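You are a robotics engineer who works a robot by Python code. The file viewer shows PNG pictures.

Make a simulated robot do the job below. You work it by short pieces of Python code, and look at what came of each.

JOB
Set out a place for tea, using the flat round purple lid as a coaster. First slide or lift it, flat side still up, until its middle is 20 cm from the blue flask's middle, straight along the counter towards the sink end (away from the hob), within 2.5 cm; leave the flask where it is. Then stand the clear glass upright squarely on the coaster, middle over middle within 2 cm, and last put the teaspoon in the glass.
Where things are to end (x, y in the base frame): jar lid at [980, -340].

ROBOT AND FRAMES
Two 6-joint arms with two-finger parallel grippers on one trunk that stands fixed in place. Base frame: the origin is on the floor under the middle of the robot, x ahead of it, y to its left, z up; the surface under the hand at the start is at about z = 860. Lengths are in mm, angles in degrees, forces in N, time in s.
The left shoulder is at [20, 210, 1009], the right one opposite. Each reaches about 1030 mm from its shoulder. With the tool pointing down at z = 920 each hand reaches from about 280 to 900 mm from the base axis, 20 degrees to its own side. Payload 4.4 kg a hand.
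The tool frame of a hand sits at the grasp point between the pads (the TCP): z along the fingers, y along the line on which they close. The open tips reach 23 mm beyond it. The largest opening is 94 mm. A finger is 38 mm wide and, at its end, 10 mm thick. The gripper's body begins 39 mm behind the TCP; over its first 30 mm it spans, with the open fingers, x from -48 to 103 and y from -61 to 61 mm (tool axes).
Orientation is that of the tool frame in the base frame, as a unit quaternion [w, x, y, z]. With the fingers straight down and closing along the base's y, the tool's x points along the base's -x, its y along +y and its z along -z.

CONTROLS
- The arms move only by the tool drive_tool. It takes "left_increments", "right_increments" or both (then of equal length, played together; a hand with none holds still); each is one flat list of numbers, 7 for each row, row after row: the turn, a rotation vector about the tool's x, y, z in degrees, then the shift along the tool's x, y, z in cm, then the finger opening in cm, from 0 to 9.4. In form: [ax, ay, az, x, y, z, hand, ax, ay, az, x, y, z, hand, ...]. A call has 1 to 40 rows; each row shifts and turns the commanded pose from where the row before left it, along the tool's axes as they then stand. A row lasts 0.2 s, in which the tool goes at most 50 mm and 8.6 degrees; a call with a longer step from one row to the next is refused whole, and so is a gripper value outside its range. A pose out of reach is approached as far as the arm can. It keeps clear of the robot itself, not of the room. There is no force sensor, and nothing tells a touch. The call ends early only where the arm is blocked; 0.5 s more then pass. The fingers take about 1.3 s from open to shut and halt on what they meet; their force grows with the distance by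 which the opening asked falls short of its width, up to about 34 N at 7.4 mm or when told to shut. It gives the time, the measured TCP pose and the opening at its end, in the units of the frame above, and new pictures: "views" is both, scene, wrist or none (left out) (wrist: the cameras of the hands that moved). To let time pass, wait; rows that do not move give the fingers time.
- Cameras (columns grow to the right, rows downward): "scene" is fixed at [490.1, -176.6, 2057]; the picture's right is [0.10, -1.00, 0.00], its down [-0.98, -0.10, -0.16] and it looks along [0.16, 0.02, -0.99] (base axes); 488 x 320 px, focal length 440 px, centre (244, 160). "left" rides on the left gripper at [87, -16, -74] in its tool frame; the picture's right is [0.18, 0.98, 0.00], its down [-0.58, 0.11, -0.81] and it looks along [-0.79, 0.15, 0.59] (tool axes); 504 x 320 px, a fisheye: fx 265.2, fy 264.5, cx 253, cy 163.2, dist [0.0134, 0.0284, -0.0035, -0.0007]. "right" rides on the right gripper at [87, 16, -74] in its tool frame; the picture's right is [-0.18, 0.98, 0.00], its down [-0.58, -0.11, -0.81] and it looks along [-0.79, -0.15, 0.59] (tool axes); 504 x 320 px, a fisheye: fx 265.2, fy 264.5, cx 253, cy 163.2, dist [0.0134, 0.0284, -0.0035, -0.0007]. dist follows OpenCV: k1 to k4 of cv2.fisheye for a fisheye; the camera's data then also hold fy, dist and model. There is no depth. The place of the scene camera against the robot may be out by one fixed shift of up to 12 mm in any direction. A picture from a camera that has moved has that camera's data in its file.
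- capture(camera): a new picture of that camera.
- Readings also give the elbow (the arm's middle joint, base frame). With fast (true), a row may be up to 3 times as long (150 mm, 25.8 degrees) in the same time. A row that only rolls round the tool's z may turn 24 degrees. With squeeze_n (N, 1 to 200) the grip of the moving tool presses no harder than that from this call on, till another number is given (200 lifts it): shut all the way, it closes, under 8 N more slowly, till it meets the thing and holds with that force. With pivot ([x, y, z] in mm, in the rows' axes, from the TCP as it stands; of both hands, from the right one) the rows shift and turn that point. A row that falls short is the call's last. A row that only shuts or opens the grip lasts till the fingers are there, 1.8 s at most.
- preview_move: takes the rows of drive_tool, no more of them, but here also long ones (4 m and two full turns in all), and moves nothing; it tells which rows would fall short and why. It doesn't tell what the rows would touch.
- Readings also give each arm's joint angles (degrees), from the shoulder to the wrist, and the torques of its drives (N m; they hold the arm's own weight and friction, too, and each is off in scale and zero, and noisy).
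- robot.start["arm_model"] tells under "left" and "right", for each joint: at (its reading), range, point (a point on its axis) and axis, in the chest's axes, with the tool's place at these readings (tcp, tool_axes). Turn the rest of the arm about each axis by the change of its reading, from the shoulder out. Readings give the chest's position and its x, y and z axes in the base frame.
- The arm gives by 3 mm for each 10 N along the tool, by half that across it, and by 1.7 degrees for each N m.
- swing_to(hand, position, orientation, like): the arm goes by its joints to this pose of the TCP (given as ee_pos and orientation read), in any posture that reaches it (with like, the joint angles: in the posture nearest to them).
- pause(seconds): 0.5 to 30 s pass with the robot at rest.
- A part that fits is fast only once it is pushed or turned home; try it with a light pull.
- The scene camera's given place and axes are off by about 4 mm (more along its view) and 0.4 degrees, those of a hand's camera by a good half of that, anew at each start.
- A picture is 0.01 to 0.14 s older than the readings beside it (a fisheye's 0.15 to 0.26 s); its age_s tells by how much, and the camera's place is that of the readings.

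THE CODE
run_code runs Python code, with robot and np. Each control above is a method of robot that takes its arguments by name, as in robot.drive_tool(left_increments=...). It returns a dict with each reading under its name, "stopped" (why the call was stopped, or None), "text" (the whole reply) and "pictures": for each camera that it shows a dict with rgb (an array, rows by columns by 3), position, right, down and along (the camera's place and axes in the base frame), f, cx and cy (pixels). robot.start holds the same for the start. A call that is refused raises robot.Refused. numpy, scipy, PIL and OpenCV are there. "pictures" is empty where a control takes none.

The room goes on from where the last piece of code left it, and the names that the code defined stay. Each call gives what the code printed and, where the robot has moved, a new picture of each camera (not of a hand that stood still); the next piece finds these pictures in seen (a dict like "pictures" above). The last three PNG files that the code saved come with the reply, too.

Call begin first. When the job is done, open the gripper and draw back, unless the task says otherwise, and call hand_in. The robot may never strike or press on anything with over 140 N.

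Request:
begin()

```text
The code runs in /workdir/runs/start0.
time_s: 0.0
left_ee_pos: [544.1, 259.5, 1213.6]
left_orientation: [-0.001, 0.0, 1.0, 0.0]
left_finger_gap: 93.9
left_joint angles: [-16.1, 14.4, 0.0, 95.9, -19.8, 76.4, 22.0]
left_joint torques: [-6.6, -13.69, 1.12, -11.4, -1.27, -0.16, -0.05]
left_elbow: [171.8, 323.7, 1439.8]
right_ee_pos: [525.7, -202.3, 1250.8]
right_orientation: [0.0, -0.001, 1.0, 0.0]
right_finger_gap: 94.0
right_joint angles: [-23.9, 13.8, 0.0, 94.0, -18.5, 81.0, 28.1]
right_joint torques: [-7.54, -15.12, -0.04, -11.66, -1.06, 0.04, 0.12]
right_elbow: [155.9, -305.8, 1447.0]
chest position: [0.7, 0.4, 1008.5]
chest axes: [[1.0, 0.0, 0.0], [0.0, 1.0, 0.0], [0.0, 0.0, 1.0]]
at 0 s; pictures: scene, right, left
```

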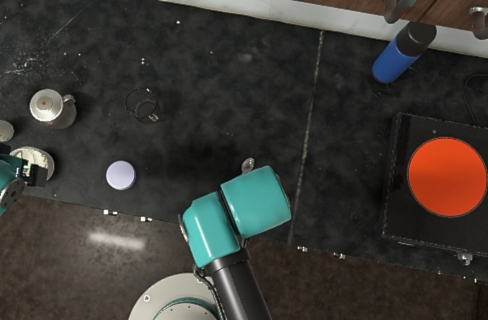

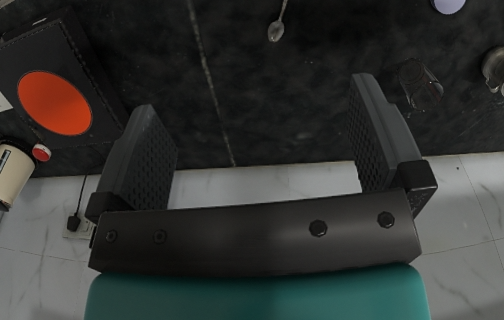

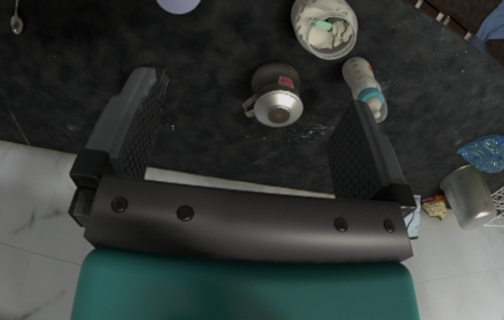

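```python
from PIL import Image
import cv2, json
S=robot.start
print(S.keys())
for k,p in S['pictures'].items():
    print(k,{a:b for a,b in p.items() if a!='rgb'})
print(S['arm_model'])
def save(p,name,scale=3,box=None,gamma=1.0):
    im=p['rgb'] if isinstance(p,dict) else p
    im=(255*(im/255.0)**gamma).astype(np.uint8)
    im=Image.fromarray(im)
    if box: im=im.crop(box)
    im=im.resize((int(im.width*scale),int(im.height*scale)),Image.BICUBIC)
    im.save(name)
save(S['pictures']['scene'],'s.png',3,gamma=0.6)
save(S['pictures']['right'],'r.png',3,gamma=0.6)
save(S['pictures']['left'],'l.png',3,gamma=0.6)
```

```text
dict_keys(['stopped', 'text', 'time_s', 'left_ee_pos', 'left_orientation', 'left_finger_gap', 'left_joint angles', 'left_joint torques', 'left_elbow', 'right_ee_pos', 'right_orientation', 'right_finger_gap', 'right_joint angles', 'right_joint torques', 'right_elbow', 'chest position', 'chest axes', 'pictures', 'arm_model'])
scene {'position': array([ 490.1, -176.6, 2057. ]), 'right': array([ 0.0963, -0.9954,  0.    ]), 'down': array([-0.9831, -0.0951, -0.1565]), 'along': array([ 0.1557,  0.0151, -0.9877]), 'f': 439.6, 'cx': 244.0, 'cy': 160.0, 'age_s': 0.058}
right {'position': array([ 438.6, -187.1, 1322.8]), 'right': array([1.832e-01, 9.831e-01, 4.000e-04]), 'down': array([ 0.5815, -0.1088,  0.8062]), 'along': array([ 0.7926, -0.1475, -0.5916]), 'f': 265.2, 'cx': 253.0, 'cy': 163.2, 'fy': 264.5, 'dist': array([ 0.0134,  0.0284, -0.0035, -0.0007]), 'model': 'fisheye', 'age_s': 0.226}
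left {'position': array([ 456.1,  244.9, 1286.7]), 'right': array([-0.1837,  0.983 , -0.0013]), 'down': array([0.5818, 0.1098, 0.8059]), 'along': array([ 0.7924,  0.1473, -0.5921]), 'f': 265.2, 'cx': 253.0, 'cy': 163.2, 'fy': 264.5, 'dist': array([ 0.0134,  0.0284, -0.0035, -0.0007]), 'model': 'fisheye', 'age_s': 0.183}
{'left': {'at': [-16.14, 14.37, 0.0, 95.86, -19.8, 76.38, 21.96], 'range': [[-129.0, 129.0], [-84.0, 118.0], [0.0, 0.0], [2.0, 147.0], [-164.0, 164.0], [-115.0, 115.0], [-172.0, 172.0]], 'point': [[20.0, 148.4, -167.7], [20.0, 209.6, 0.0], [53.4, 247.1, 131.0], [169.6, 320.8, 430.8], [290.1, 287.2, 440.4], [543.5, 261.1, 381.1], [543.5, 261.1, 311.1]], 'axis': [[0.0, 0.3429, 0.9394], [0.2779, 0.9024, -0.3294], [0.0, 0.0, 0.0], [0.2779, 0.9024, -0.3294], [-0.9013, 0.3636, 0.2354], [0.3741, 0.9274, -0.0002], [0.0, 0.0002, 1.0]], 'slides': [False, False, False, False, False, False, False], 'tcp': [543.5, 261.1, 204.1], 'tool_axes': [[-1.0, 0.0001, 0.0], [0.0001, 1.0, -0.0002], [0.0, -0.0002, -1.0]]}, 'right': {'at': [-23.89, 13.81, 0.0, 94.05, -18.49, 81.02, 28.14], 'range': [[-129.0, 129.0], [-84.0, 118.0], [0.0, 0.0], [2.0, 147.0], [-164.0, 164.0], [-115.0, 115.0], [-172.0, 172.0]], 'point': [[20.0, -148.4, -167.7], [20.0, -209.6, 0.0], [50.6, -243.6, 132.6], [158.5, -304.3, 438.4], [273.2, -257.6, 458.3], [525.8, -202.1, 419.0], [525.7, -202.1, 349.0]], 'axis': [[0.0, 0.3429, -0.9394], [-0.405, 0.8589, 0.3135], [0.0, 0.0, 0.0], [-0.405, 0.8589, 0.3135], [0.8703, 0.4672, -0.1559], [-0.473, 0.8811, 0.0003], [-0.0001, 0.0003, -1.0]], 'slides': [False, False, False, False, False, False, False], 'tcp': [525.7, -202.1, 242.0], 'tool_axes': [[-1.0, -0.0015, 0.0001], [-0.0015, 1.0, 0.0003], [-0.0001, 0.0003, -1.0]]}}
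at 0 s; pictures: s.png, r.png, l.png
```

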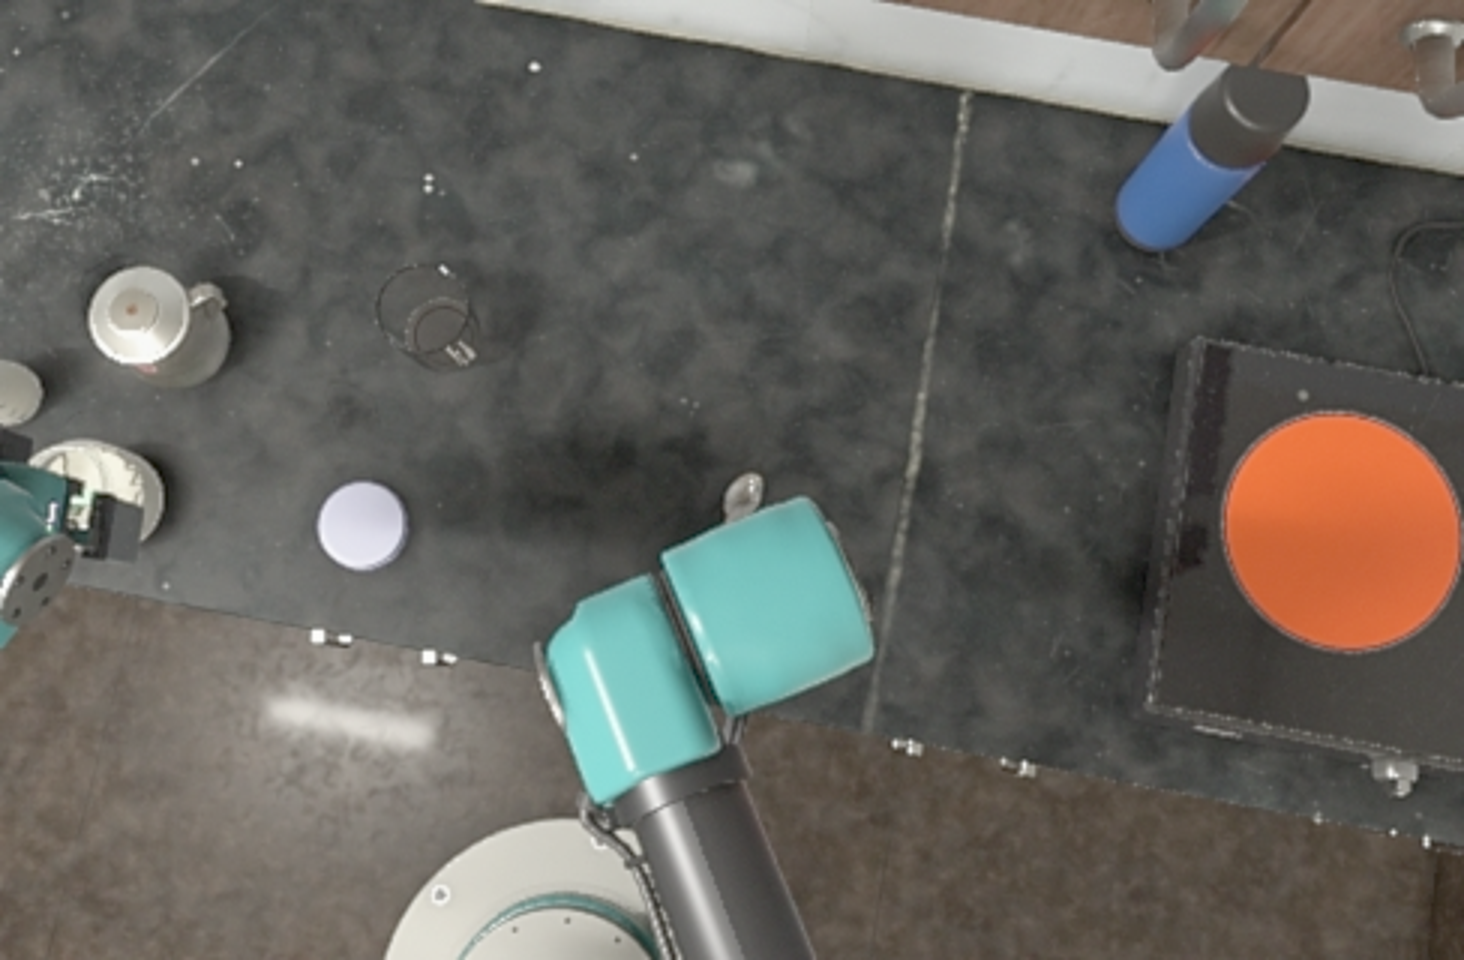

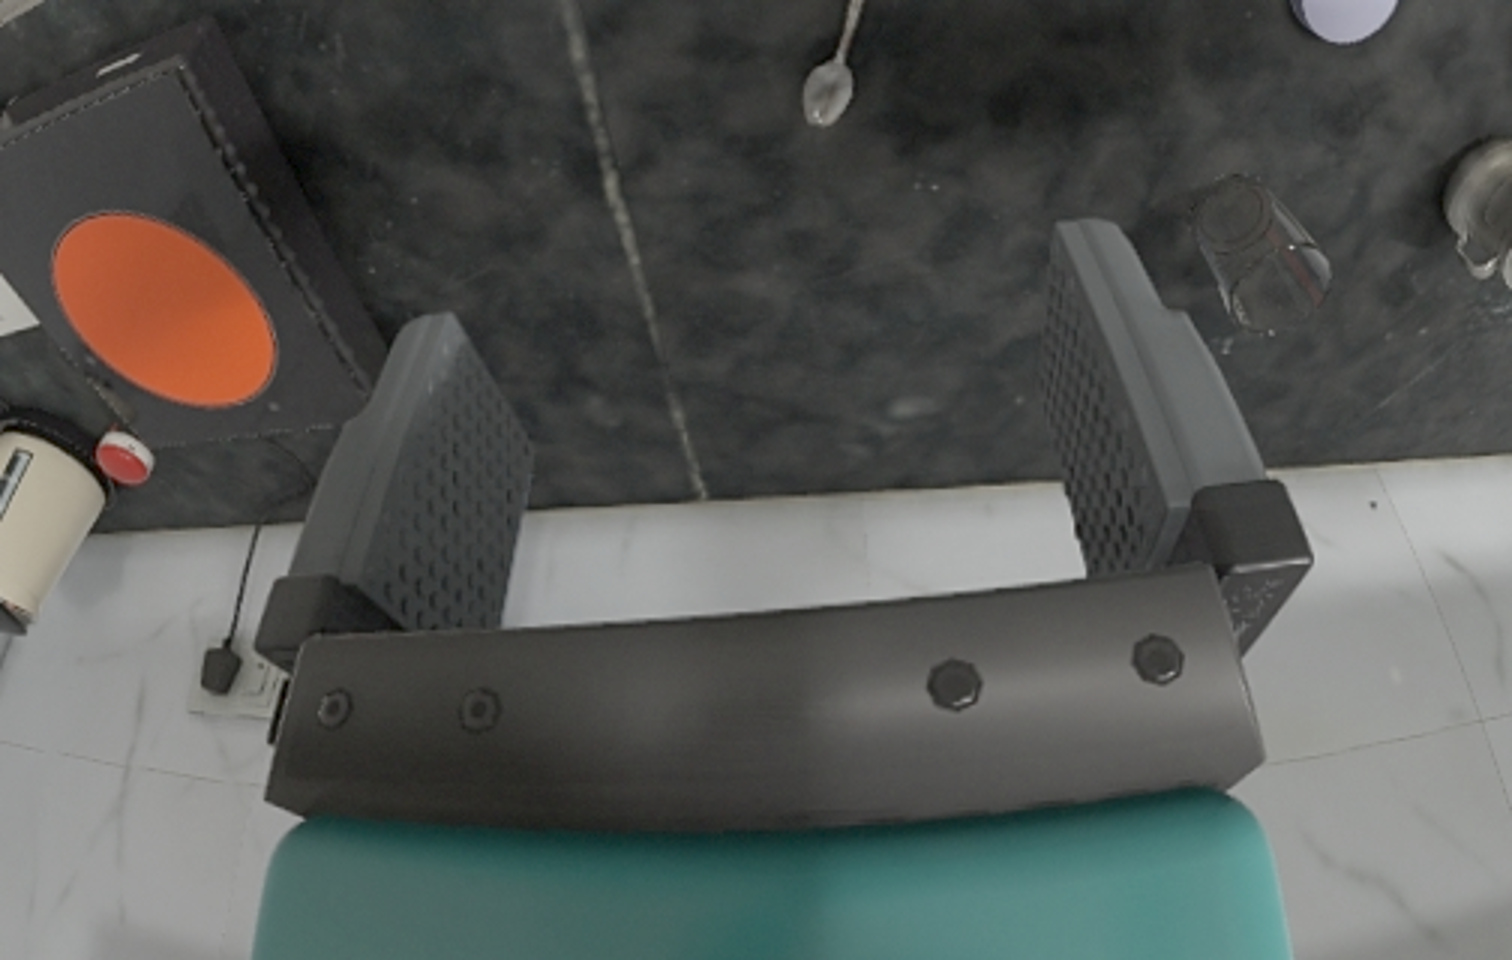

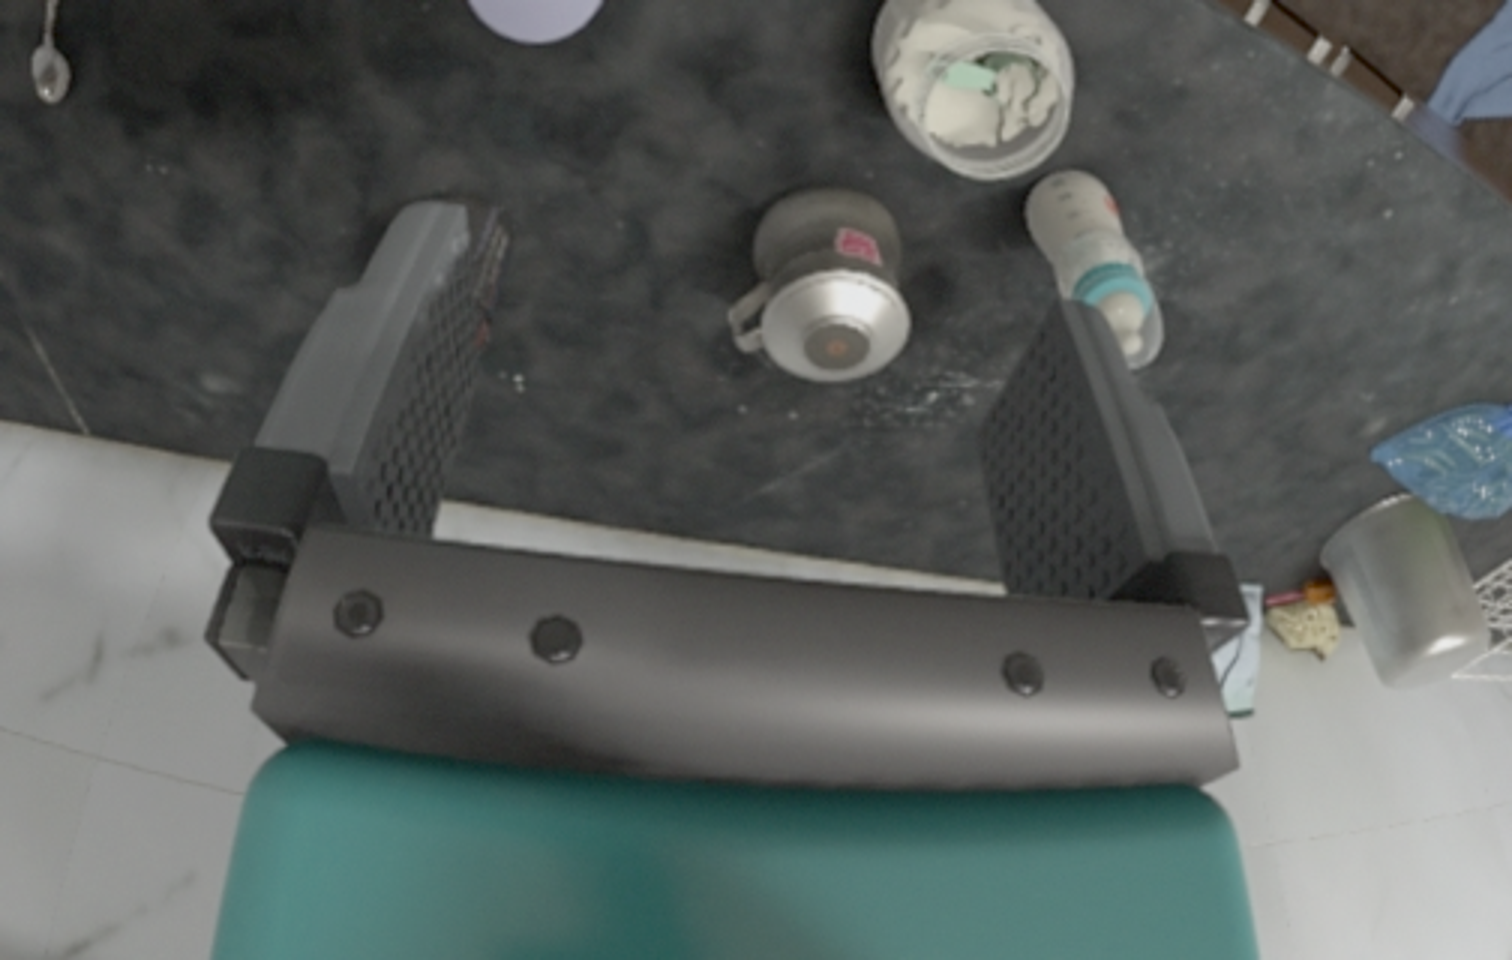

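```python
from scipy.spatial.transform import Rotation as Rot
np.set_printoptions(precision=1,suppress=True)
def ray(p,u,v):
    if p.get('model')=='fisheye':
        K=np.array([[p['f'],0,p['cx']],[0,p['fy'],p['cy']],[0,0,1]])
        xd=(u-p['cx'])/p['f']; yd=(v-p['cy'])/p['fy']
        td=np.hypot(xd,yd); t=td; k=p['dist']
        for i in range(20):
            f=t*(1+k[0]*t**2+k[1]*t**4+k[2]*t**6+k[3]*t**8)-td
            df=1+3*k[0]*t**2+5*k[1]*t**4+7*k[2]*t**6+9*k[3]*t**8
            t-=f/df
        s=np.sin(t)/max(td,1e-9)
        d=xd*s*p['right']+yd*s*p['down']+np.cos(t)*p['along']
    else:
        d=(u-p['cx'])/p['f']*p['right']+(v-p['cy'])/p['f']*p['down']+p['along']
    return np.array(p['position'],float),d/np.linalg.norm(d)
def onz(p,u,v,z):
    o,d=ray(p,u,v); return o+d*(z-o[2])/d[2]
def proj(p,X):
    X=np.atleast_2d(X)-p['position']
    x=X@p['right'];y=X@p['down'];z=X@p['along']
    if p.get('model')=='fisheye':
        r=np.hypot(x,y);t=np.arctan2(r,z);k=p['dist']
        td=t*(1+k[0]*t**2+k[1]*t**4+k[2]*t**6+k[3]*t**8)
        return np.stack([p['cx']+p['f']*td*x/np.maximum(r,1e-9),p['cy']+p['fy']*td*y/np.maximum(r,1e-9)],1)
    return np.stack([p['cx']+p['f']*x/z,p['cy']+p['f']*y/z],1)
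def tri(obs):
    A=np.zeros((3,3));b=np.zeros(3);R=[]
    for p,u,v in obs:
        o,d=ray(p,u,v);M=np.eye(3)-np.outer(d,d);A+=M;b+=M@o;R.append((o,M))
    X=np.linalg.solve(A,b)
    return X,[round(float(np.linalg.norm(M@(X-o))),1) for o,M in R]
P0=S['pictures'];sc=P0['scene'];r0=P0['right'];l0=P0['left']
def q(p,u,v,s=3): return (p,(u+.5)/s-.5,(v+.5)/s-.5)
print('lid',onz(*q(sc,362,525),875), onz(*q(sc,318,525),875),onz(*q(sc,406,525),875))
print('glass base',onz(*q(sc,443,334),862),onz(*q(r0,1230,215),862),tri([q(sc,443,334),q(r0,1230,215)]))
print('glass top',tri([q(sc,423,309),q(r0,1280,285)]))
print('spoon bowl',onz(*q(sc,743,497),865),tri([q(sc,743,497),q(r0,828,92),q(l0,50,72)]))
print('flask base',onz(*q(sc,1155,212),860),'top',[onz(*q(sc,1265,95),z) for z in (1050,1100,1150)])
print('wall',onz(*q(sc,480,3),860),onz(*q(sc,965,92),860),onz(*q(sc,1460,172),860))
print('wall r',onz(*q(r0,540,510),860),onz(*q(r0,1060,480),860))
print('front',onz(*q(sc,80,587),860),onz(*q(sc,870,735),860),onz(*q(sc,1400,838),860))
print('hob',onz(*q(sc,1200,340),920),onz(*q(sc,1150,708),920))
print('seam',tri([q(sc,965,92),q(r0,703,498),q(l0,88,433)]))
print('pot',tri([q(sc,131,310),q(l0,836,347)]))
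print('target',proj(sc,[980,-340,860])*3)
```

```text
lid [604.2 170.9 875. ] [600.3 210.5 875. ] [608.  131.4 875. ]
glass base [790.7 124.6 862. ] [780.5 102.6 862. ] (array([802.7, 128.8, 827.8]), [5.6, 5.6])
glass top (array([800. , 127.7, 919.1]), [4.2, 4.2])
spoon bowl [ 664.2 -168.9  865. ] (array([ 656.5, -178.3,  870.6]), [11.6, 7.6, 5.0])
flask base [ 974.8 -532.3  860. ] top [array([1005.7, -560. , 1050. ]), array([ 980.1, -541. , 1100. ]), array([ 954.5, -521.9, 1150. ])]
wall [1124.7  132.7  860. ] [1078.2 -344.4  860. ] [1042.8 -820.2  860. ]
wall r [1050.2 -534.4  860. ] [1096.5   -1.   860. ]
front [524.8 422.1 860. ] [ 462.3 -302.   860. ] [ 418.4 -774.   860. ]
hob [ 835.4 -559.8  920. ] [ 509.1 -530.7  920. ]
seam (array([1070.4, -356. ,  855.9]), [14.6, 7.3, 7.7])
pot (array([755.6, 354.1, 964.4]), [12.5, 12.5])
target [[952.3 187.3]]
at 0 s; pictures: none, as the robot has not moved
```

```python
from scipy.optimize import least_squares
AM=S['arm_model'];CH=np.array(S['chest position'])
def fk(h,qq,pts=False):
    m=AM[h];R=np.eye(3);t=np.zeros(3);out=[]
    for i in range(7):
        a=np.array(m['axis'][i]);p=np.array(m['point'][i])
        out.append(R@p+t+CH)
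        if np.linalg.norm(a)<.5: continue
        Ri=Rot.from_rotvec(a/np.linalg.norm(a)*np.radians(qq[i]-m['at'][i])).as_matrix()
        t=t+R@(p-Ri@p);R=R@Ri
    P=R@np.array(m['tcp'])+t+CH;RR=R@np.array(m['tool_axes']).T
    return (P,RR,out) if pts else (P,RR)
IDX=[0,1,3,4,5,6]
def ik(h,P,R,q0):
    rg=np.array(AM[h]['range'])[IDX]
    def f(x):
        qq=np.zeros(7);qq[IDX]=x;p,r=fk(h,qq)
        return np.r_[p-P,Rot.from_matrix(R.T@r).as_rotvec()*300]
    x0=np.clip(np.array(q0,float)[IDX],rg[:,0]+.01,rg[:,1]-.01)
    s=least_squares(f,x0,bounds=(rg[:,0],rg[:,1]),max_nfev=60)
    qq=np.zeros(7);qq[IDX]=s.x
    return qq,float(np.linalg.norm(s.fun))
def ikall(h,P,R):
    sols=[]
    for j5,j6,j7 in [(0,40,0),(0,-40,150),(0,-40,-150),(0,40,150),(0,40,-150),(120,-40,0),(-120,-40,0),(120,40,0),(-120,40,0),(90,40,90),(-90,40,-90)]:
        qq,e=ik(h,P,R,[0,50,0,60,j5,j6,j7])
        if e<1 and not any(np.abs(qq-s).max()<2 for s in sols): sols.append(qq)
    return sols
def Rt(yaw,pitch,up=True,roll=0):
    # tool z heading yaw, pitched down by pitch; up: camera on the upper/far side
    y=np.radians(yaw);p=np.radians(pitch)
    z=np.array([np.cos(y)*np.cos(p),np.sin(y)*np.cos(p),-np.sin(p)])
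    x=np.array([np.cos(y)*np.sin(p),np.sin(y)*np.sin(p),np.cos(p)])*(1 if up else -1)
    return np.stack([x,np.cross(z,x),z],1)@Rot.from_euler('z',roll,degrees=True).as_matrix()
def q2R(qv): return Rot.from_quat([qv[1],qv[2],qv[3],qv[0]]).as_matrix()
def R2q(R):
    x=Rot.from_matrix(R).as_quat();return [float(x[3]),float(x[0]),float(x[1]),float(x[2])]
for yaw in (-20,-8,5):
  for pit in (10,25,35,45):
    print('target',yaw,pit,ikall('right',np.array([980,-340,893 if pit>30 else 950]),Rt(yaw,pit)))
for yaw in (0,30):
    print('lid',yaw,ikall('right',np.array([595,162,893]),Rt(yaw,40)))
    print('glass',yaw,ikall('right',np.array([792,118,930]),Rt(yaw,25)))
```

```text
target -20 10 [array([  2.5,  69. ,   0. ,  39.3,  53.3, -24.8, 111.5]), array([  10.1,   67.5,    0. ,   55.2, -157. ,   32. ,  -38. ])]
target -20 25 [array([  6.4,  68.7,   0. ,  31.5, 110.7, -21.2,  54.5]), array([   7.5,   65.9,    0. ,   56. , -125.6,   23.2,  -65.9])]
target -20 35 [array([  6.4,  70.4,   0. ,  51.7, -99. ,  22.1, -90. ]), array([  8.9,  74.6,   0. ,  24.6, 132.3, -26.9,  33.5])]
target -20 45 [array([   2.7,   75.5,    0. ,   35.2,  -55.5,   32.1, -132. ])]
target -8 10 [array([  3.3,  67. ,   0. ,  46. ,  25.4, -17.9, 136.6])]
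target -8 25 [array([ 10.8,  66.8,   0. ,  37.4, 141.5,  -8.4,  18.9]), array([  11.1,   65. ,    0. ,   53.6, -147.7,    9.2,  -51.4])]
target -8 35 [array([ 12.1,  72.3,   0. ,  31.6, 155.4, -17.9,   4.7]), array([   8.4,   68.9,    0. ,   53.6, -100.2,   10.6,  -96.6])]
target -8 45 [array([ 11.6,  80.9,   0. ,  10.1, 163.2, -40.2,  -4.1]), array([   3.3,   74.6,    0. ,   33.9,  -38.5,   28.2, -156.5])]
target 5 10 [array([ 11.7,  67.3,   0. ,  37.1, 103.1,  13. ,  53.7])]
target 5 25 [array([  4.3,  66.1,   0. ,  44. ,  -2.2,   4.9, 160.2]), array([   5. ,   65.2,    0. ,   50.9,  -30.4,   -1. , -172. ])]
target 5 35 [array([  4.9,  71.5,   0. ,  38.7, -13.5,  14.6, 170.9]), array([  14.3,   71.2,    0. ,   40.3, -161.1,  -13.7,  -45.9])]
target 5 45 [array([  4.2,  80. ,   0. ,  16.1, -12.4,  38.3, 169. ])]
lid 0 [array([-39.8,  57.8,   0. ,  95.3,  79.2, -42.2, 120.7]), array([ -34.3,   56.3,    0. ,  116.2, -124.7,   48.3,  -33.2])]
glass 0 [array([-28.9,  64.4,   0. ,  70.9,  67.4, -37.7, 113.1]), array([ -22.3,   63.1,    0. ,   90.2, -137.5,   45. ,  -41.3])]
lid 30 [array([-37.2,  54.2,   0. , 103.4,  45.4, -24. , 130.4]), array([ -24.7,   53.5,    0. ,  115.1, -163.3,   31.6,  -30.8])]
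glass 30 [array([-25.9,  60.7,   0. ,  82.1,  15.4, -19.7, 148. ])]
at 0 s; pictures: none, as the robot has not moved
```

```python
from scipy.spatial.transform import Slerp
ST=dict(S); GR={'left':9.4,'right':9.4}; LOG=[]
def upd(r):
    for k,v in r.items():
        if k!='pictures': ST[k]=v
    if r.get('stopped'): print('STOPPED',r['stopped'])
    return r
def pose(h): return np.array(ST[h+'_ee_pos'],float),q2R(ST[h+'_orientation'])
def rows_for(P0,R0,wps,grip,step=30,astep=6,ease=True):
    rows=[];P,R=P0.copy(),R0.copy();path=[]
    for (P1,R1) in wps:
        P1=np.array(P1,float)
        rv=Rot.from_matrix(R.T@R1).as_rotvec()
        n=max(1,int(np.ceil(max(np.linalg.norm(P1-P)/step,np.degrees(np.linalg.norm(rv))/astep))))
        ts=np.arange(1,n+1)/n
        if ease and n>=3:
            w=np.r_[.5,np.ones(n-1),.5];ts=np.cumsum(w)/w.sum()
        Pa,Ra=P.copy(),R.copy()
        for t in ts:
            Pn=Pa+(P1-Pa)*t;Rn=Ra@Rot.from_rotvec(rv*t).as_matrix()
            rows.append(list(np.degrees(Rot.from_matrix(R.T@Rn).as_rotvec()))+list(R.T@(Pn-P)/10)+[grip])
            P,R=Pn,Rn;path.append((P,R))
    return rows,path
def flat(rows): return [float(x) for r in rows for x in r]
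def show(h):
    P,R=pose(h);z=R[:,2]
    print(h,'P',P,'z',np.round(z,3).tolist(),'x',np.round(R[:,0],3).tolist(),'gap',ST[h+'_finger_gap'],'q',ST[h+'_joint angles'],'t',ST['time_s'])
def simpath(h,path,q0=None,verbose=True):
    qq=np.array(q0 if q0 is not None else ST[h+'_joint angles']);mx=0;me=0
    for P,R in path:
        qn,e=ik(h,P,R,qq);mx=max(mx,np.abs(qn-qq).max());me=max(me,e);qq=qn
    if verbose: print('sim end',qq,'maxstep',round(mx,1),'maxerr',round(me,1))
    return qq,mx,me
def go(h,wps,grip=None,step=30,astep=6,views=None,check=True,**kw):
    if grip is not None: GR[h]=grip
    P,R=pose(h)
    wps=[(w[0] if w[0] is not None else P, w[1] if w[1] is not None else R) for w in wps]
    rows,path=rows_for(P,R,wps,GR[h],step,astep)
    if check:
        qq,mx,me=simpath(h,path,verbose=False)
        if mx>25 or me>3:
            print('NOT MOVED: sim',qq,mx,me);return None
    for i in range(0,len(rows),40):
        a={h+'_increments':flat(rows[i:i+40])};a.update(kw)
        if views and i+40>=len(rows): a['views']=views
        r=upd(robot.drive_tool(**a))
        if r['stopped']: print(r['text']);break
    P,R=pose(h)
    print('err',P-np.array(wps[-1][0]),round(np.degrees(Rot.from_matrix(R.T@wps[-1][1]).magnitude()),2),end=' | ');show(h)
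    return r
def cap(c):
    r=robot.capture(camera=c);p=r['pictures'][c];LOG.append((c,p));return p
RD=Rt(0,90,False)
print(RD)
go('left',[([600,150,1090],Rt(-10,90,False))])
go('right',[([520,-330,1150],Rt(25,90,False))])
l1=cap('left');r1=cap('right');s1=cap('scene')
save(l1,'l.png',3,gamma=.6);save(r1,'r.png',3,gamma=.6);save(s1,'s.png',3,gamma=.6)
```

```text
[[-1.  0.  0.]
 [ 0.  1.  0.]
 [-0.  0. -1.]]
err [-0.1  1.7 -0.2] 0.27 | left P [ 599.9  151.7 1089.8] z [-0.002, 0.002, -1.0] x [-0.984, 0.177, 0.002] gap 93.9 q [-20.3, 28.3, 0.0, 98.8, -21.5, 62.0, 21.9] t 1.9
err [-1.6 -1.2 -0.4] 0.46 | right P [ 518.4 -331.2 1149.6] z [-0.006, 0.001, -1.0] x [-0.908, -0.418, 0.005] gap 94.0 q [-6.9, 11.8, 0.0, 105.5, -21.6, 67.0, -8.5] t 3.7
at 4 s; pictures: scene, right, left, l.png, r.png, s.png
```

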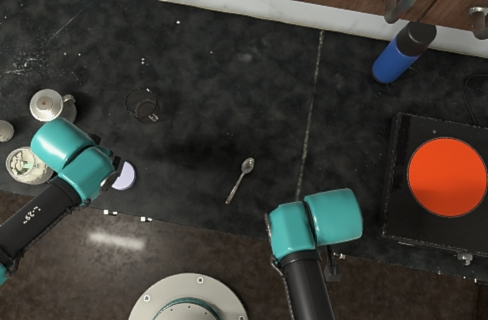

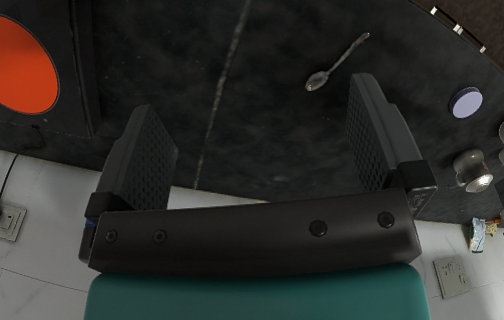

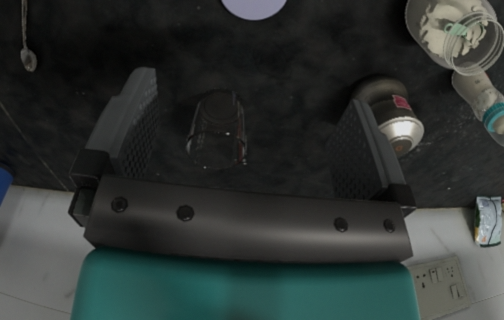

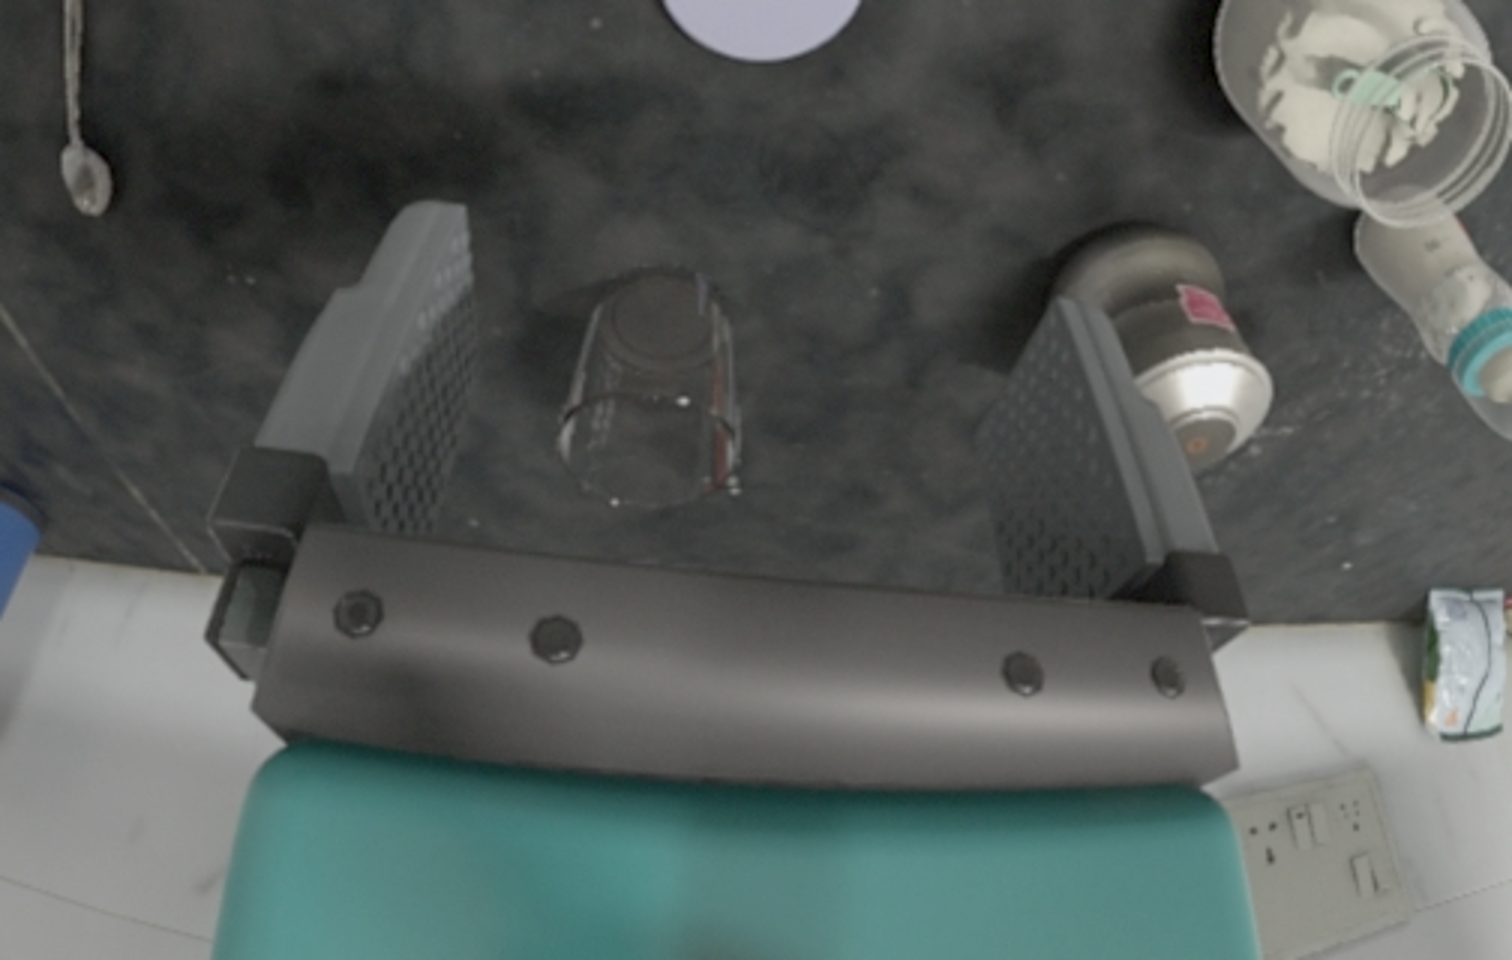

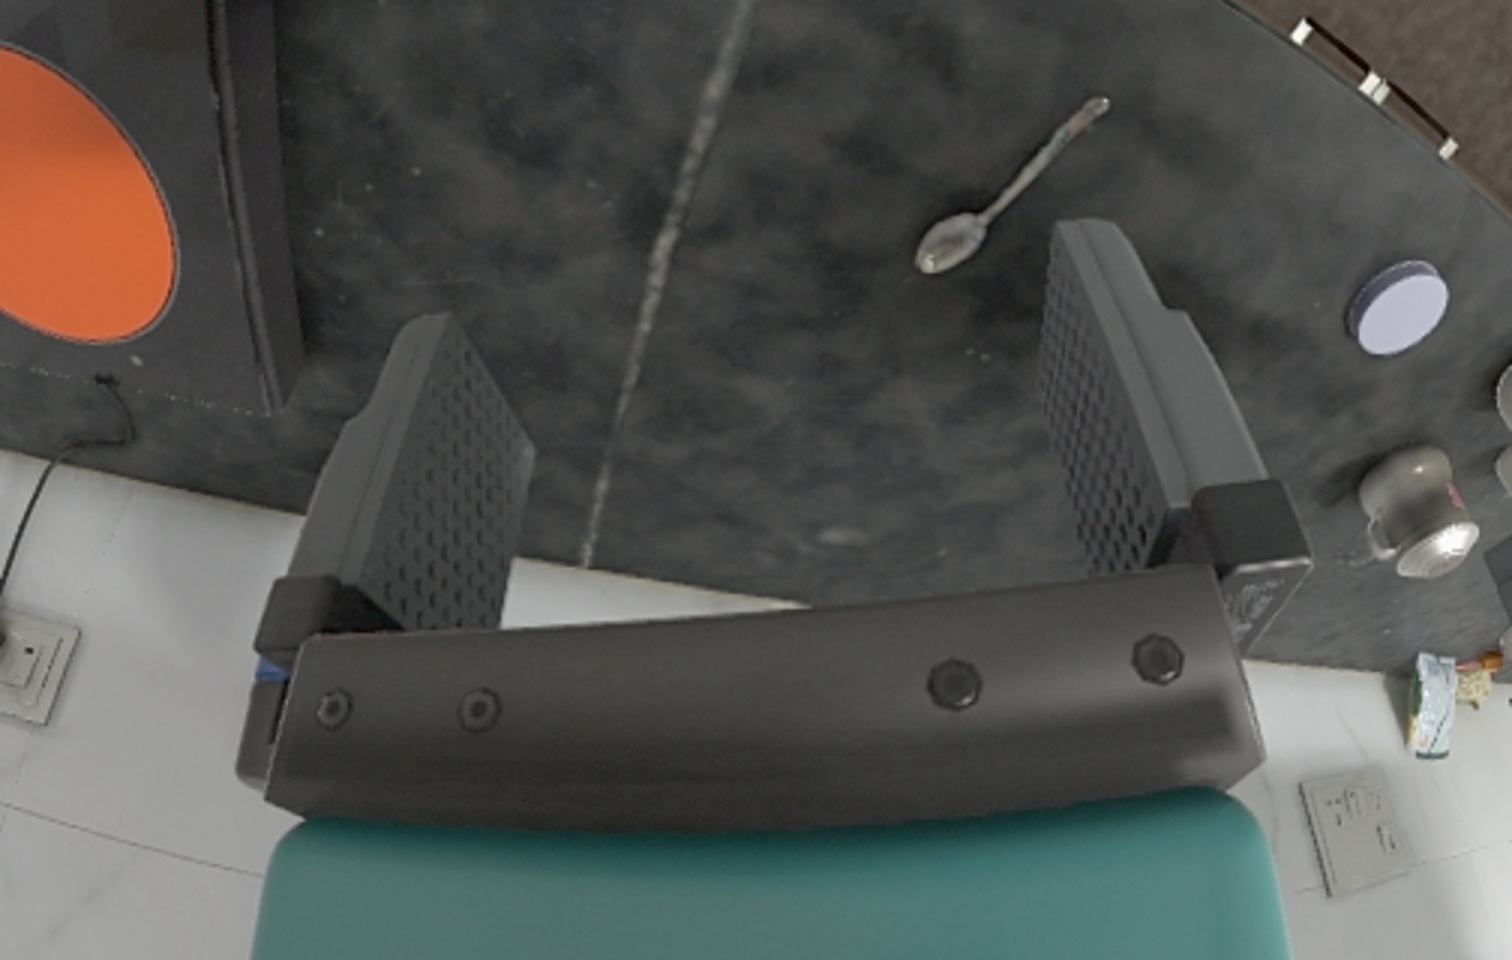

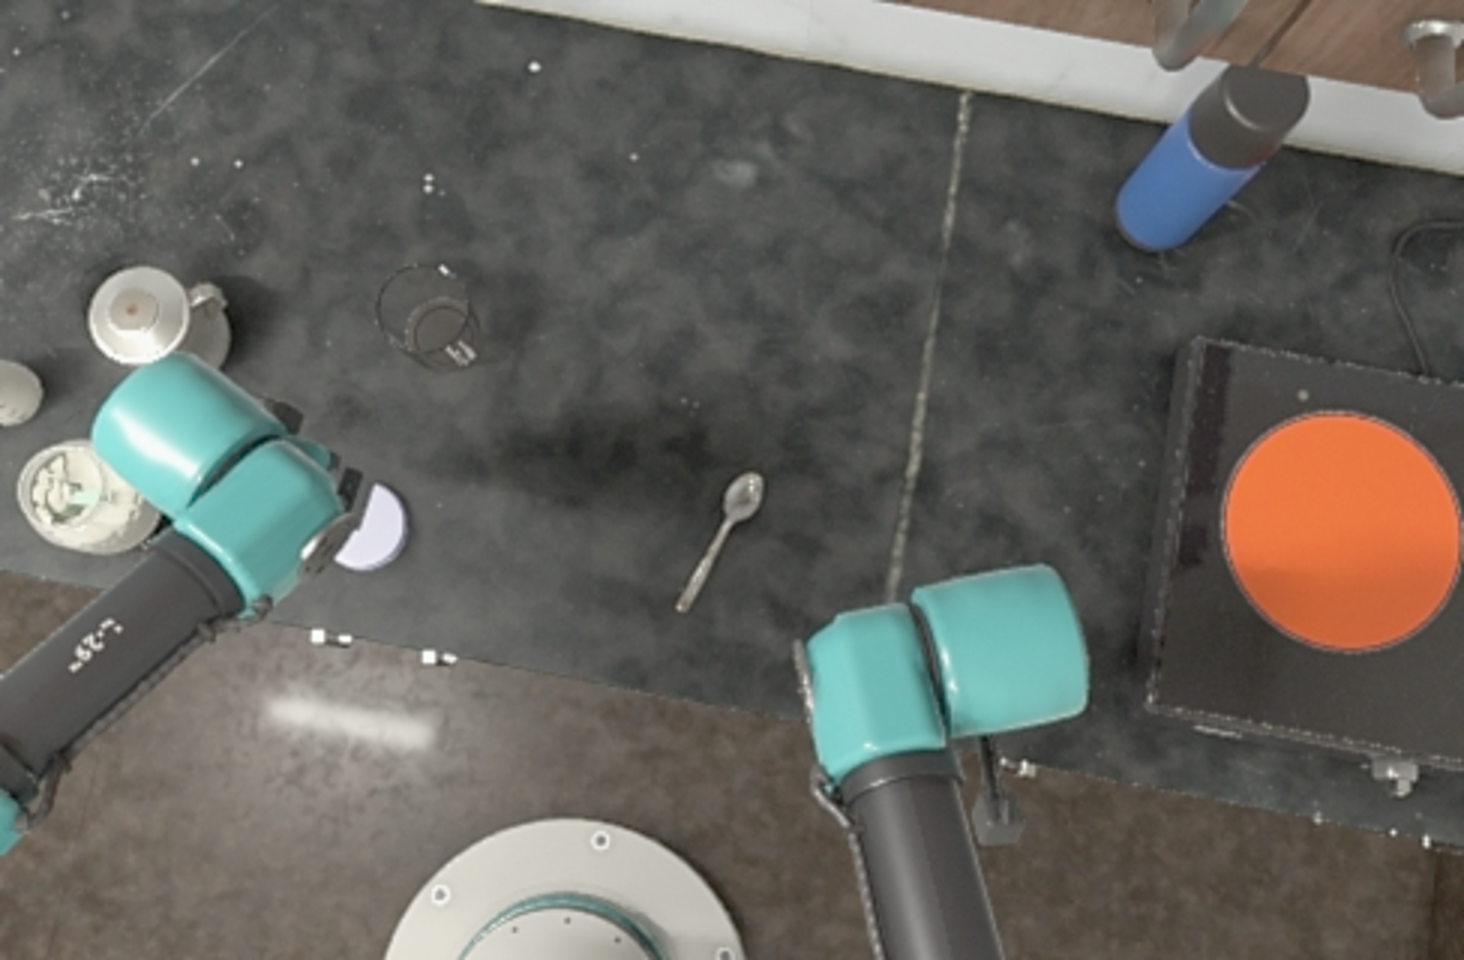

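```python
go('left',[([505,160,975],Rt(-10,90,False))])
go('right',[([730,-330,1060],Rt(-15,90,False))])
l2=cap('left');r2=cap('right')
save(l2,'l.png',3,gamma=.6);save(r2,'r.png',3,gamma=.6)
```

```text
err [-0.7 -0.9 -2.6] 0.15 | left P [504.3 159.1 972.4] z [0.0, 0.002, -1.0] x [-0.985, 0.175, 0.0] gap 93.9 q [-18.2, 26.1, 0.0, 124.8, -30.8, 39.7, 33.8] t 5.2
err [1.6 4.4 2.1] 0.56 | right P [ 731.6 -325.6 1062.1] z [0.008, 0.001, -1.0] x [-0.967, 0.254, -0.008] gap 94.0 q [-2.8, 41.1, 0.0, 69.8, -21.3, 71.0, 24.7] t 7.5
at 7 s; pictures: scene, right, left, l.png, r.png
```

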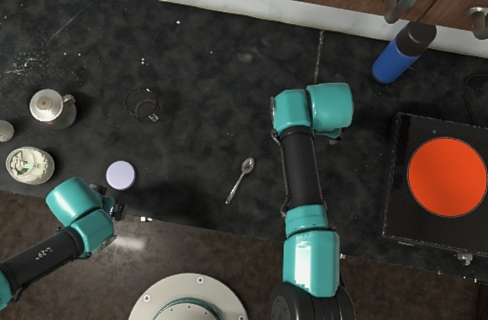

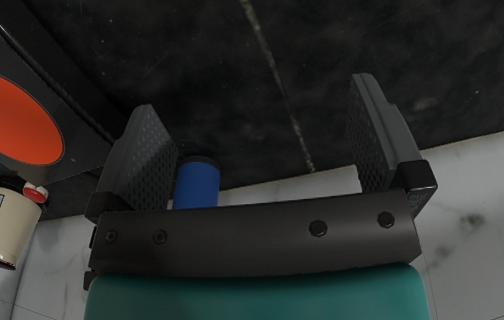

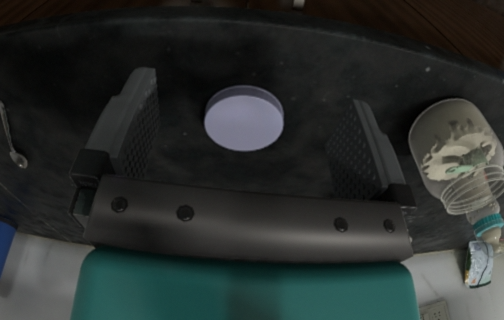

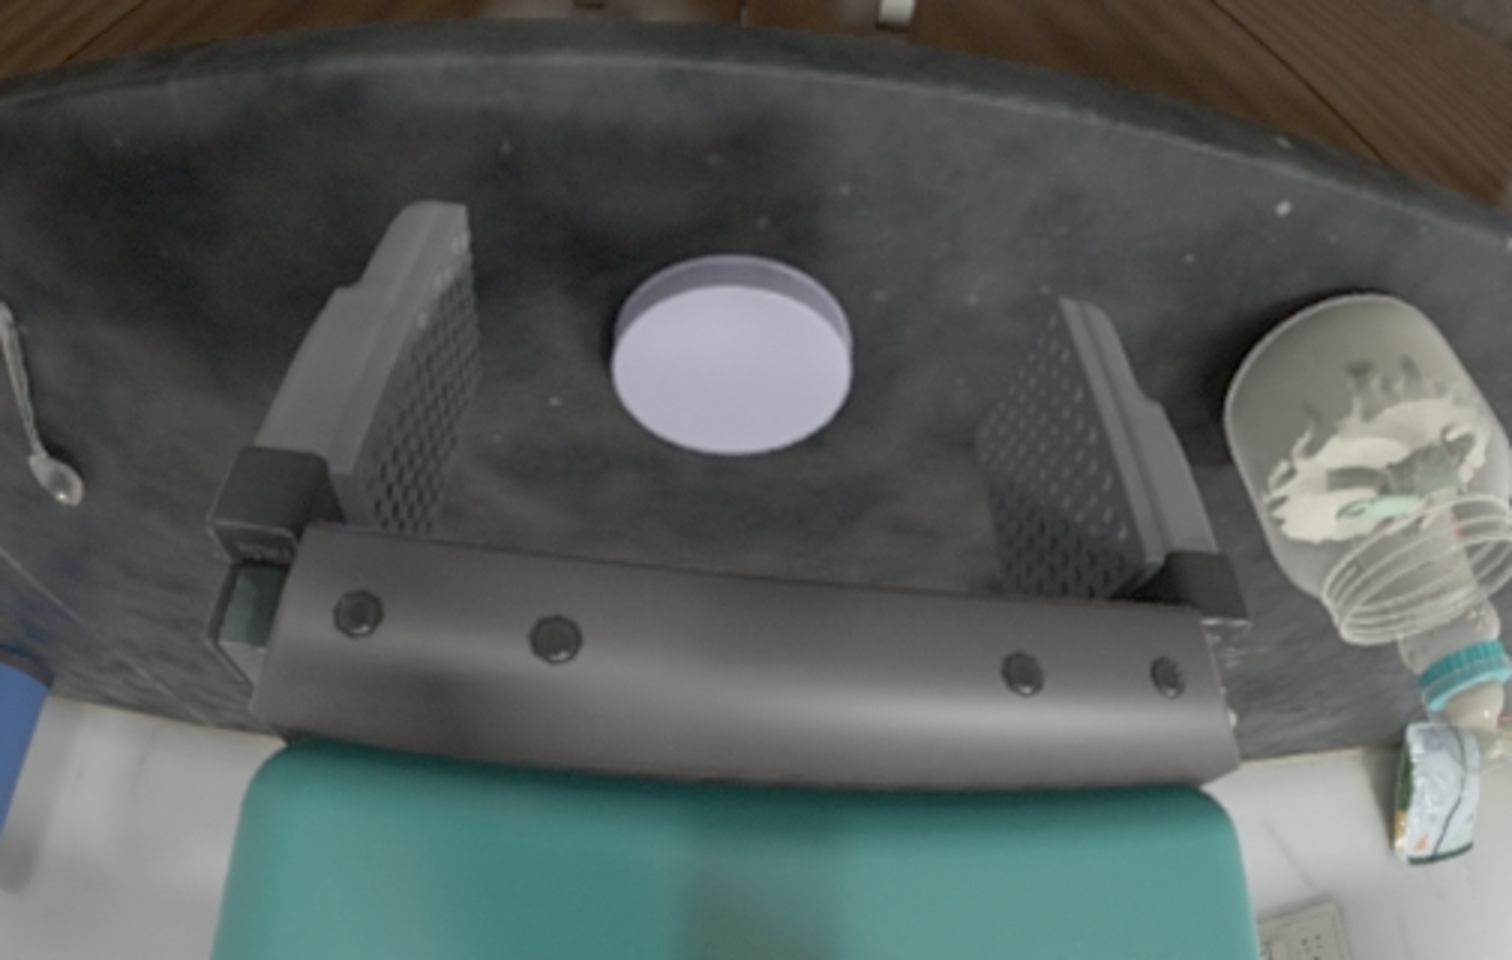

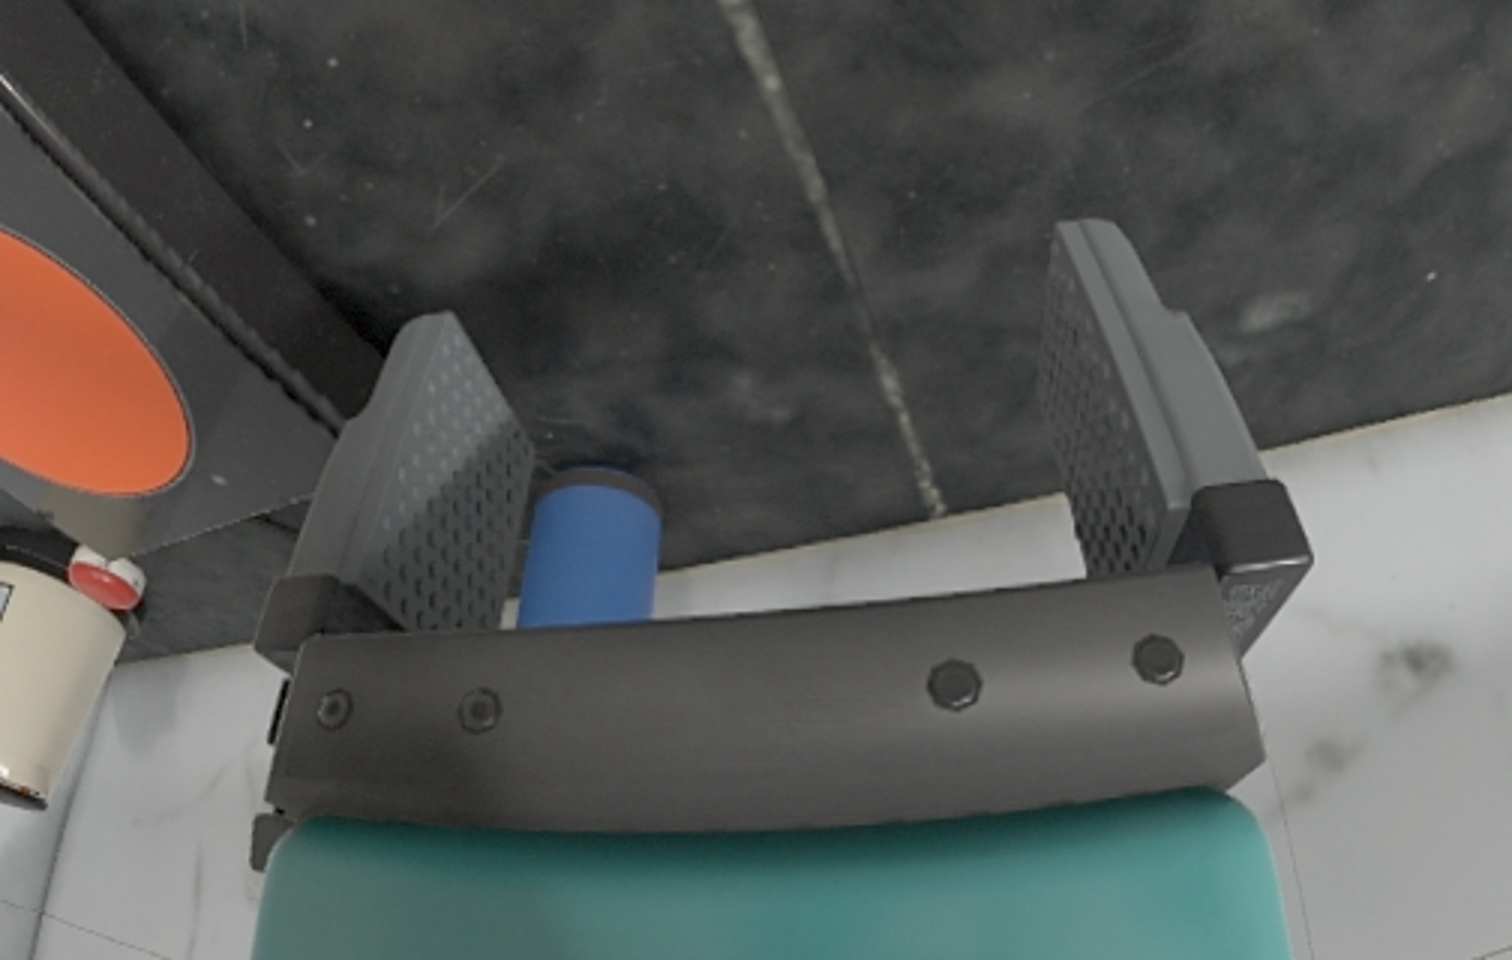

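```python
def lidcontour(p,seed,tol=28):
    im=p['rgb'].astype(np.float32)
    big=cv2.resize(im,None,fx=4,fy=4,interpolation=cv2.INTER_CUBIC)
    c=big[int(seed[1]*4),int(seed[0]*4)]
    g=big.mean(2);m=(g>c.mean()*0.62)&(big[...,2]>big[...,1]*1.02)
    n,lab=cv2.connectedComponents(m.astype(np.uint8))
    m=(lab==lab[int(seed[1]*4),int(seed[0]*4)]).astype(np.uint8)
    m=cv2.morphologyEx(m,cv2.MORPH_OPEN,np.ones((9,9),np.uint8))
    cs=max(cv2.findContours(m,cv2.RETR_EXTERNAL,cv2.CHAIN_APPROX_NONE)[0],key=len)[:,0,:]
    cs=(cs+.5)/4-.5
    return cs[(cs[:,1]>2)][::6]
def circ(XY):
    A=np.c_[2*XY,np.ones(len(XY))];s=np.linalg.lstsq(A,(XY**2).sum(1),rcond=None)[0]
    r=np.sqrt(s[2]+s[0]**2+s[1]**2);return s[:2],r,np.std(np.linalg.norm(XY-s[:2],axis=1)-r)
C={'l2':(l2,lidcontour(l2,(244,124))),'l1':(l1,lidcontour(l1,(254,8))),'r1':(r1,lidcontour(r1,(467,104))),'sc':(sc,lidcontour(sc,(120,175))),'l0':(l0,lidcontour(l0,(178,5)))}
for z in (868,874,880):
    for k,(p,cs) in C.items():
        c,r,e=circ(np.array([onz(p,u,v,z)[:2] for u,v in cs]));print(z,k,c,round(r,1),round(e,2))
print('near top',onz(*q(l2,735,286),875),'near bottom',onz(*q(l2,735,255),860))
print('specks',tri([q(l2,555,401),q(l1,537,73)]),tri([q(l0,157,168),q(l1,241,280),q(r0,927,186),q(r1,977,355)]))
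print('spoon tip',tri([q(r1,921,268),q(l1,99,213),q(l2,76,502),q(r0,818,126)]),onz(*q(sc,754,474),868))
print('spoon end',tri([q(r1,1108,100),q(l2,3,305)]),onz(*q(sc,680,611),865))
print('flask base',circ(np.array([onz(*q(r2,u,v),860)[:2] for u,v in [(545,482),(570,468),(595,464),(622,470),(645,483),(658,500)]])))
print('wall',[onz(*q(r2,u,v),860) for u,v in [(130,662),(240,645),(665,570),(940,515),(1060,492),(1280,448),(1500,397)]])
print('front',[onz(*q(l2,u,v),860) for u,v in [(10,115),(200,78),(500,60),(900,85),(1200,150),(1490,243)]])
```

```text
868 l2 [598.1 151.8] 38.5 1.07
868 l1 [597.1 151.7] 37.7 0.1
868 r1 [589.3 148.2] 37.2 0.35
868 sc [604.5 174.4] 38.7 0.56
868 l0 [597.  151.5] 37.6 0.13
874 l2 [592. 152.] 37.2 1.03
874 l1 [595.4 151.7] 36.9 0.1
874 r1 [586.6 139.7] 36.6 0.34
874 sc [603.9 172.6] 38.5 0.56
874 l0 [595.  152.8] 37.0 0.13
880 l2 [585.9 152.2] 35.9 1.0
880 l1 [593.6 151.6] 36.2 0.1
880 r1 [584.  131.2] 36.0 0.34
880 sc [603.3 170.9] 38.3 0.55
880 l0 [593.  154.2] 36.5 0.12
near top [554.9 152.9 875. ] near bottom [555.4 152.6 860. ]
specks (array([655.3,  64. , 827.1]), [11.4, 11.4]) (array([ 739.1, -128.8,  854.7]), [0.1, 1.0, 2.2, 2.7])
spoon tip (array([ 679., -195.,  862.]), [3.0, 0.6, 1.8, 1.6]) [ 685.8 -176.9  868. ]
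spoon end (array([ 550. , -139.8,  855.9]), [3.6, 3.6]) [ 555.4 -122.3  865. ]
flask base (array([ 961.8, -542.1]), np.float64(35.623973676017194), np.float64(0.5429559540061889))
wall [array([  986.1, -1271.9,   860. ]), array([ 1008.6, -1030.7,   860. ]), array([1050.6, -548.8,  860. ]), array([1066.6, -359.5,  860. ]), array([1075.9, -283. ,  860. ]), array([1094.3, -135. ,  860. ]), array([1110.8,   40.2,  860. ])]
front [array([478.5, -69.9, 860. ]), array([483.1,   7.7, 860. ]), array([491.4,  95. , 860. ]), array([499.8, 193.8, 860. ]), array([508.9, 281.6, 860. ]), array([520.7, 415.8, 860. ])]
at 7 s; pictures: none, as the robot has not moved
```

```python
go('left',[([505,160,1040],None),([690,130,1075],Rt(-10,90,False))])
l3=cap('left')
save(l3,'l.png',6,box=(150,30,330,200),gamma=.5);save(l1,'l1.png',6,box=(150,30,330,200),gamma=.5);save(r0,'r0.png',8,box=(380,40,460,130),gamma=.5)
```

```text
err [1.5 2.5 1.6] 0.15 | left P [ 691.5  132.5 1076.6] z [-0.002, 0.0, -1.0] x [-0.985, 0.175, 0.002] gap 93.9 q [-18.7, 40.2, 0.0, 79.7, -20.5, 68.2, 17.7] t 10.4
at 10 s; pictures: scene, left, l.png, l1.png, r0.png
```

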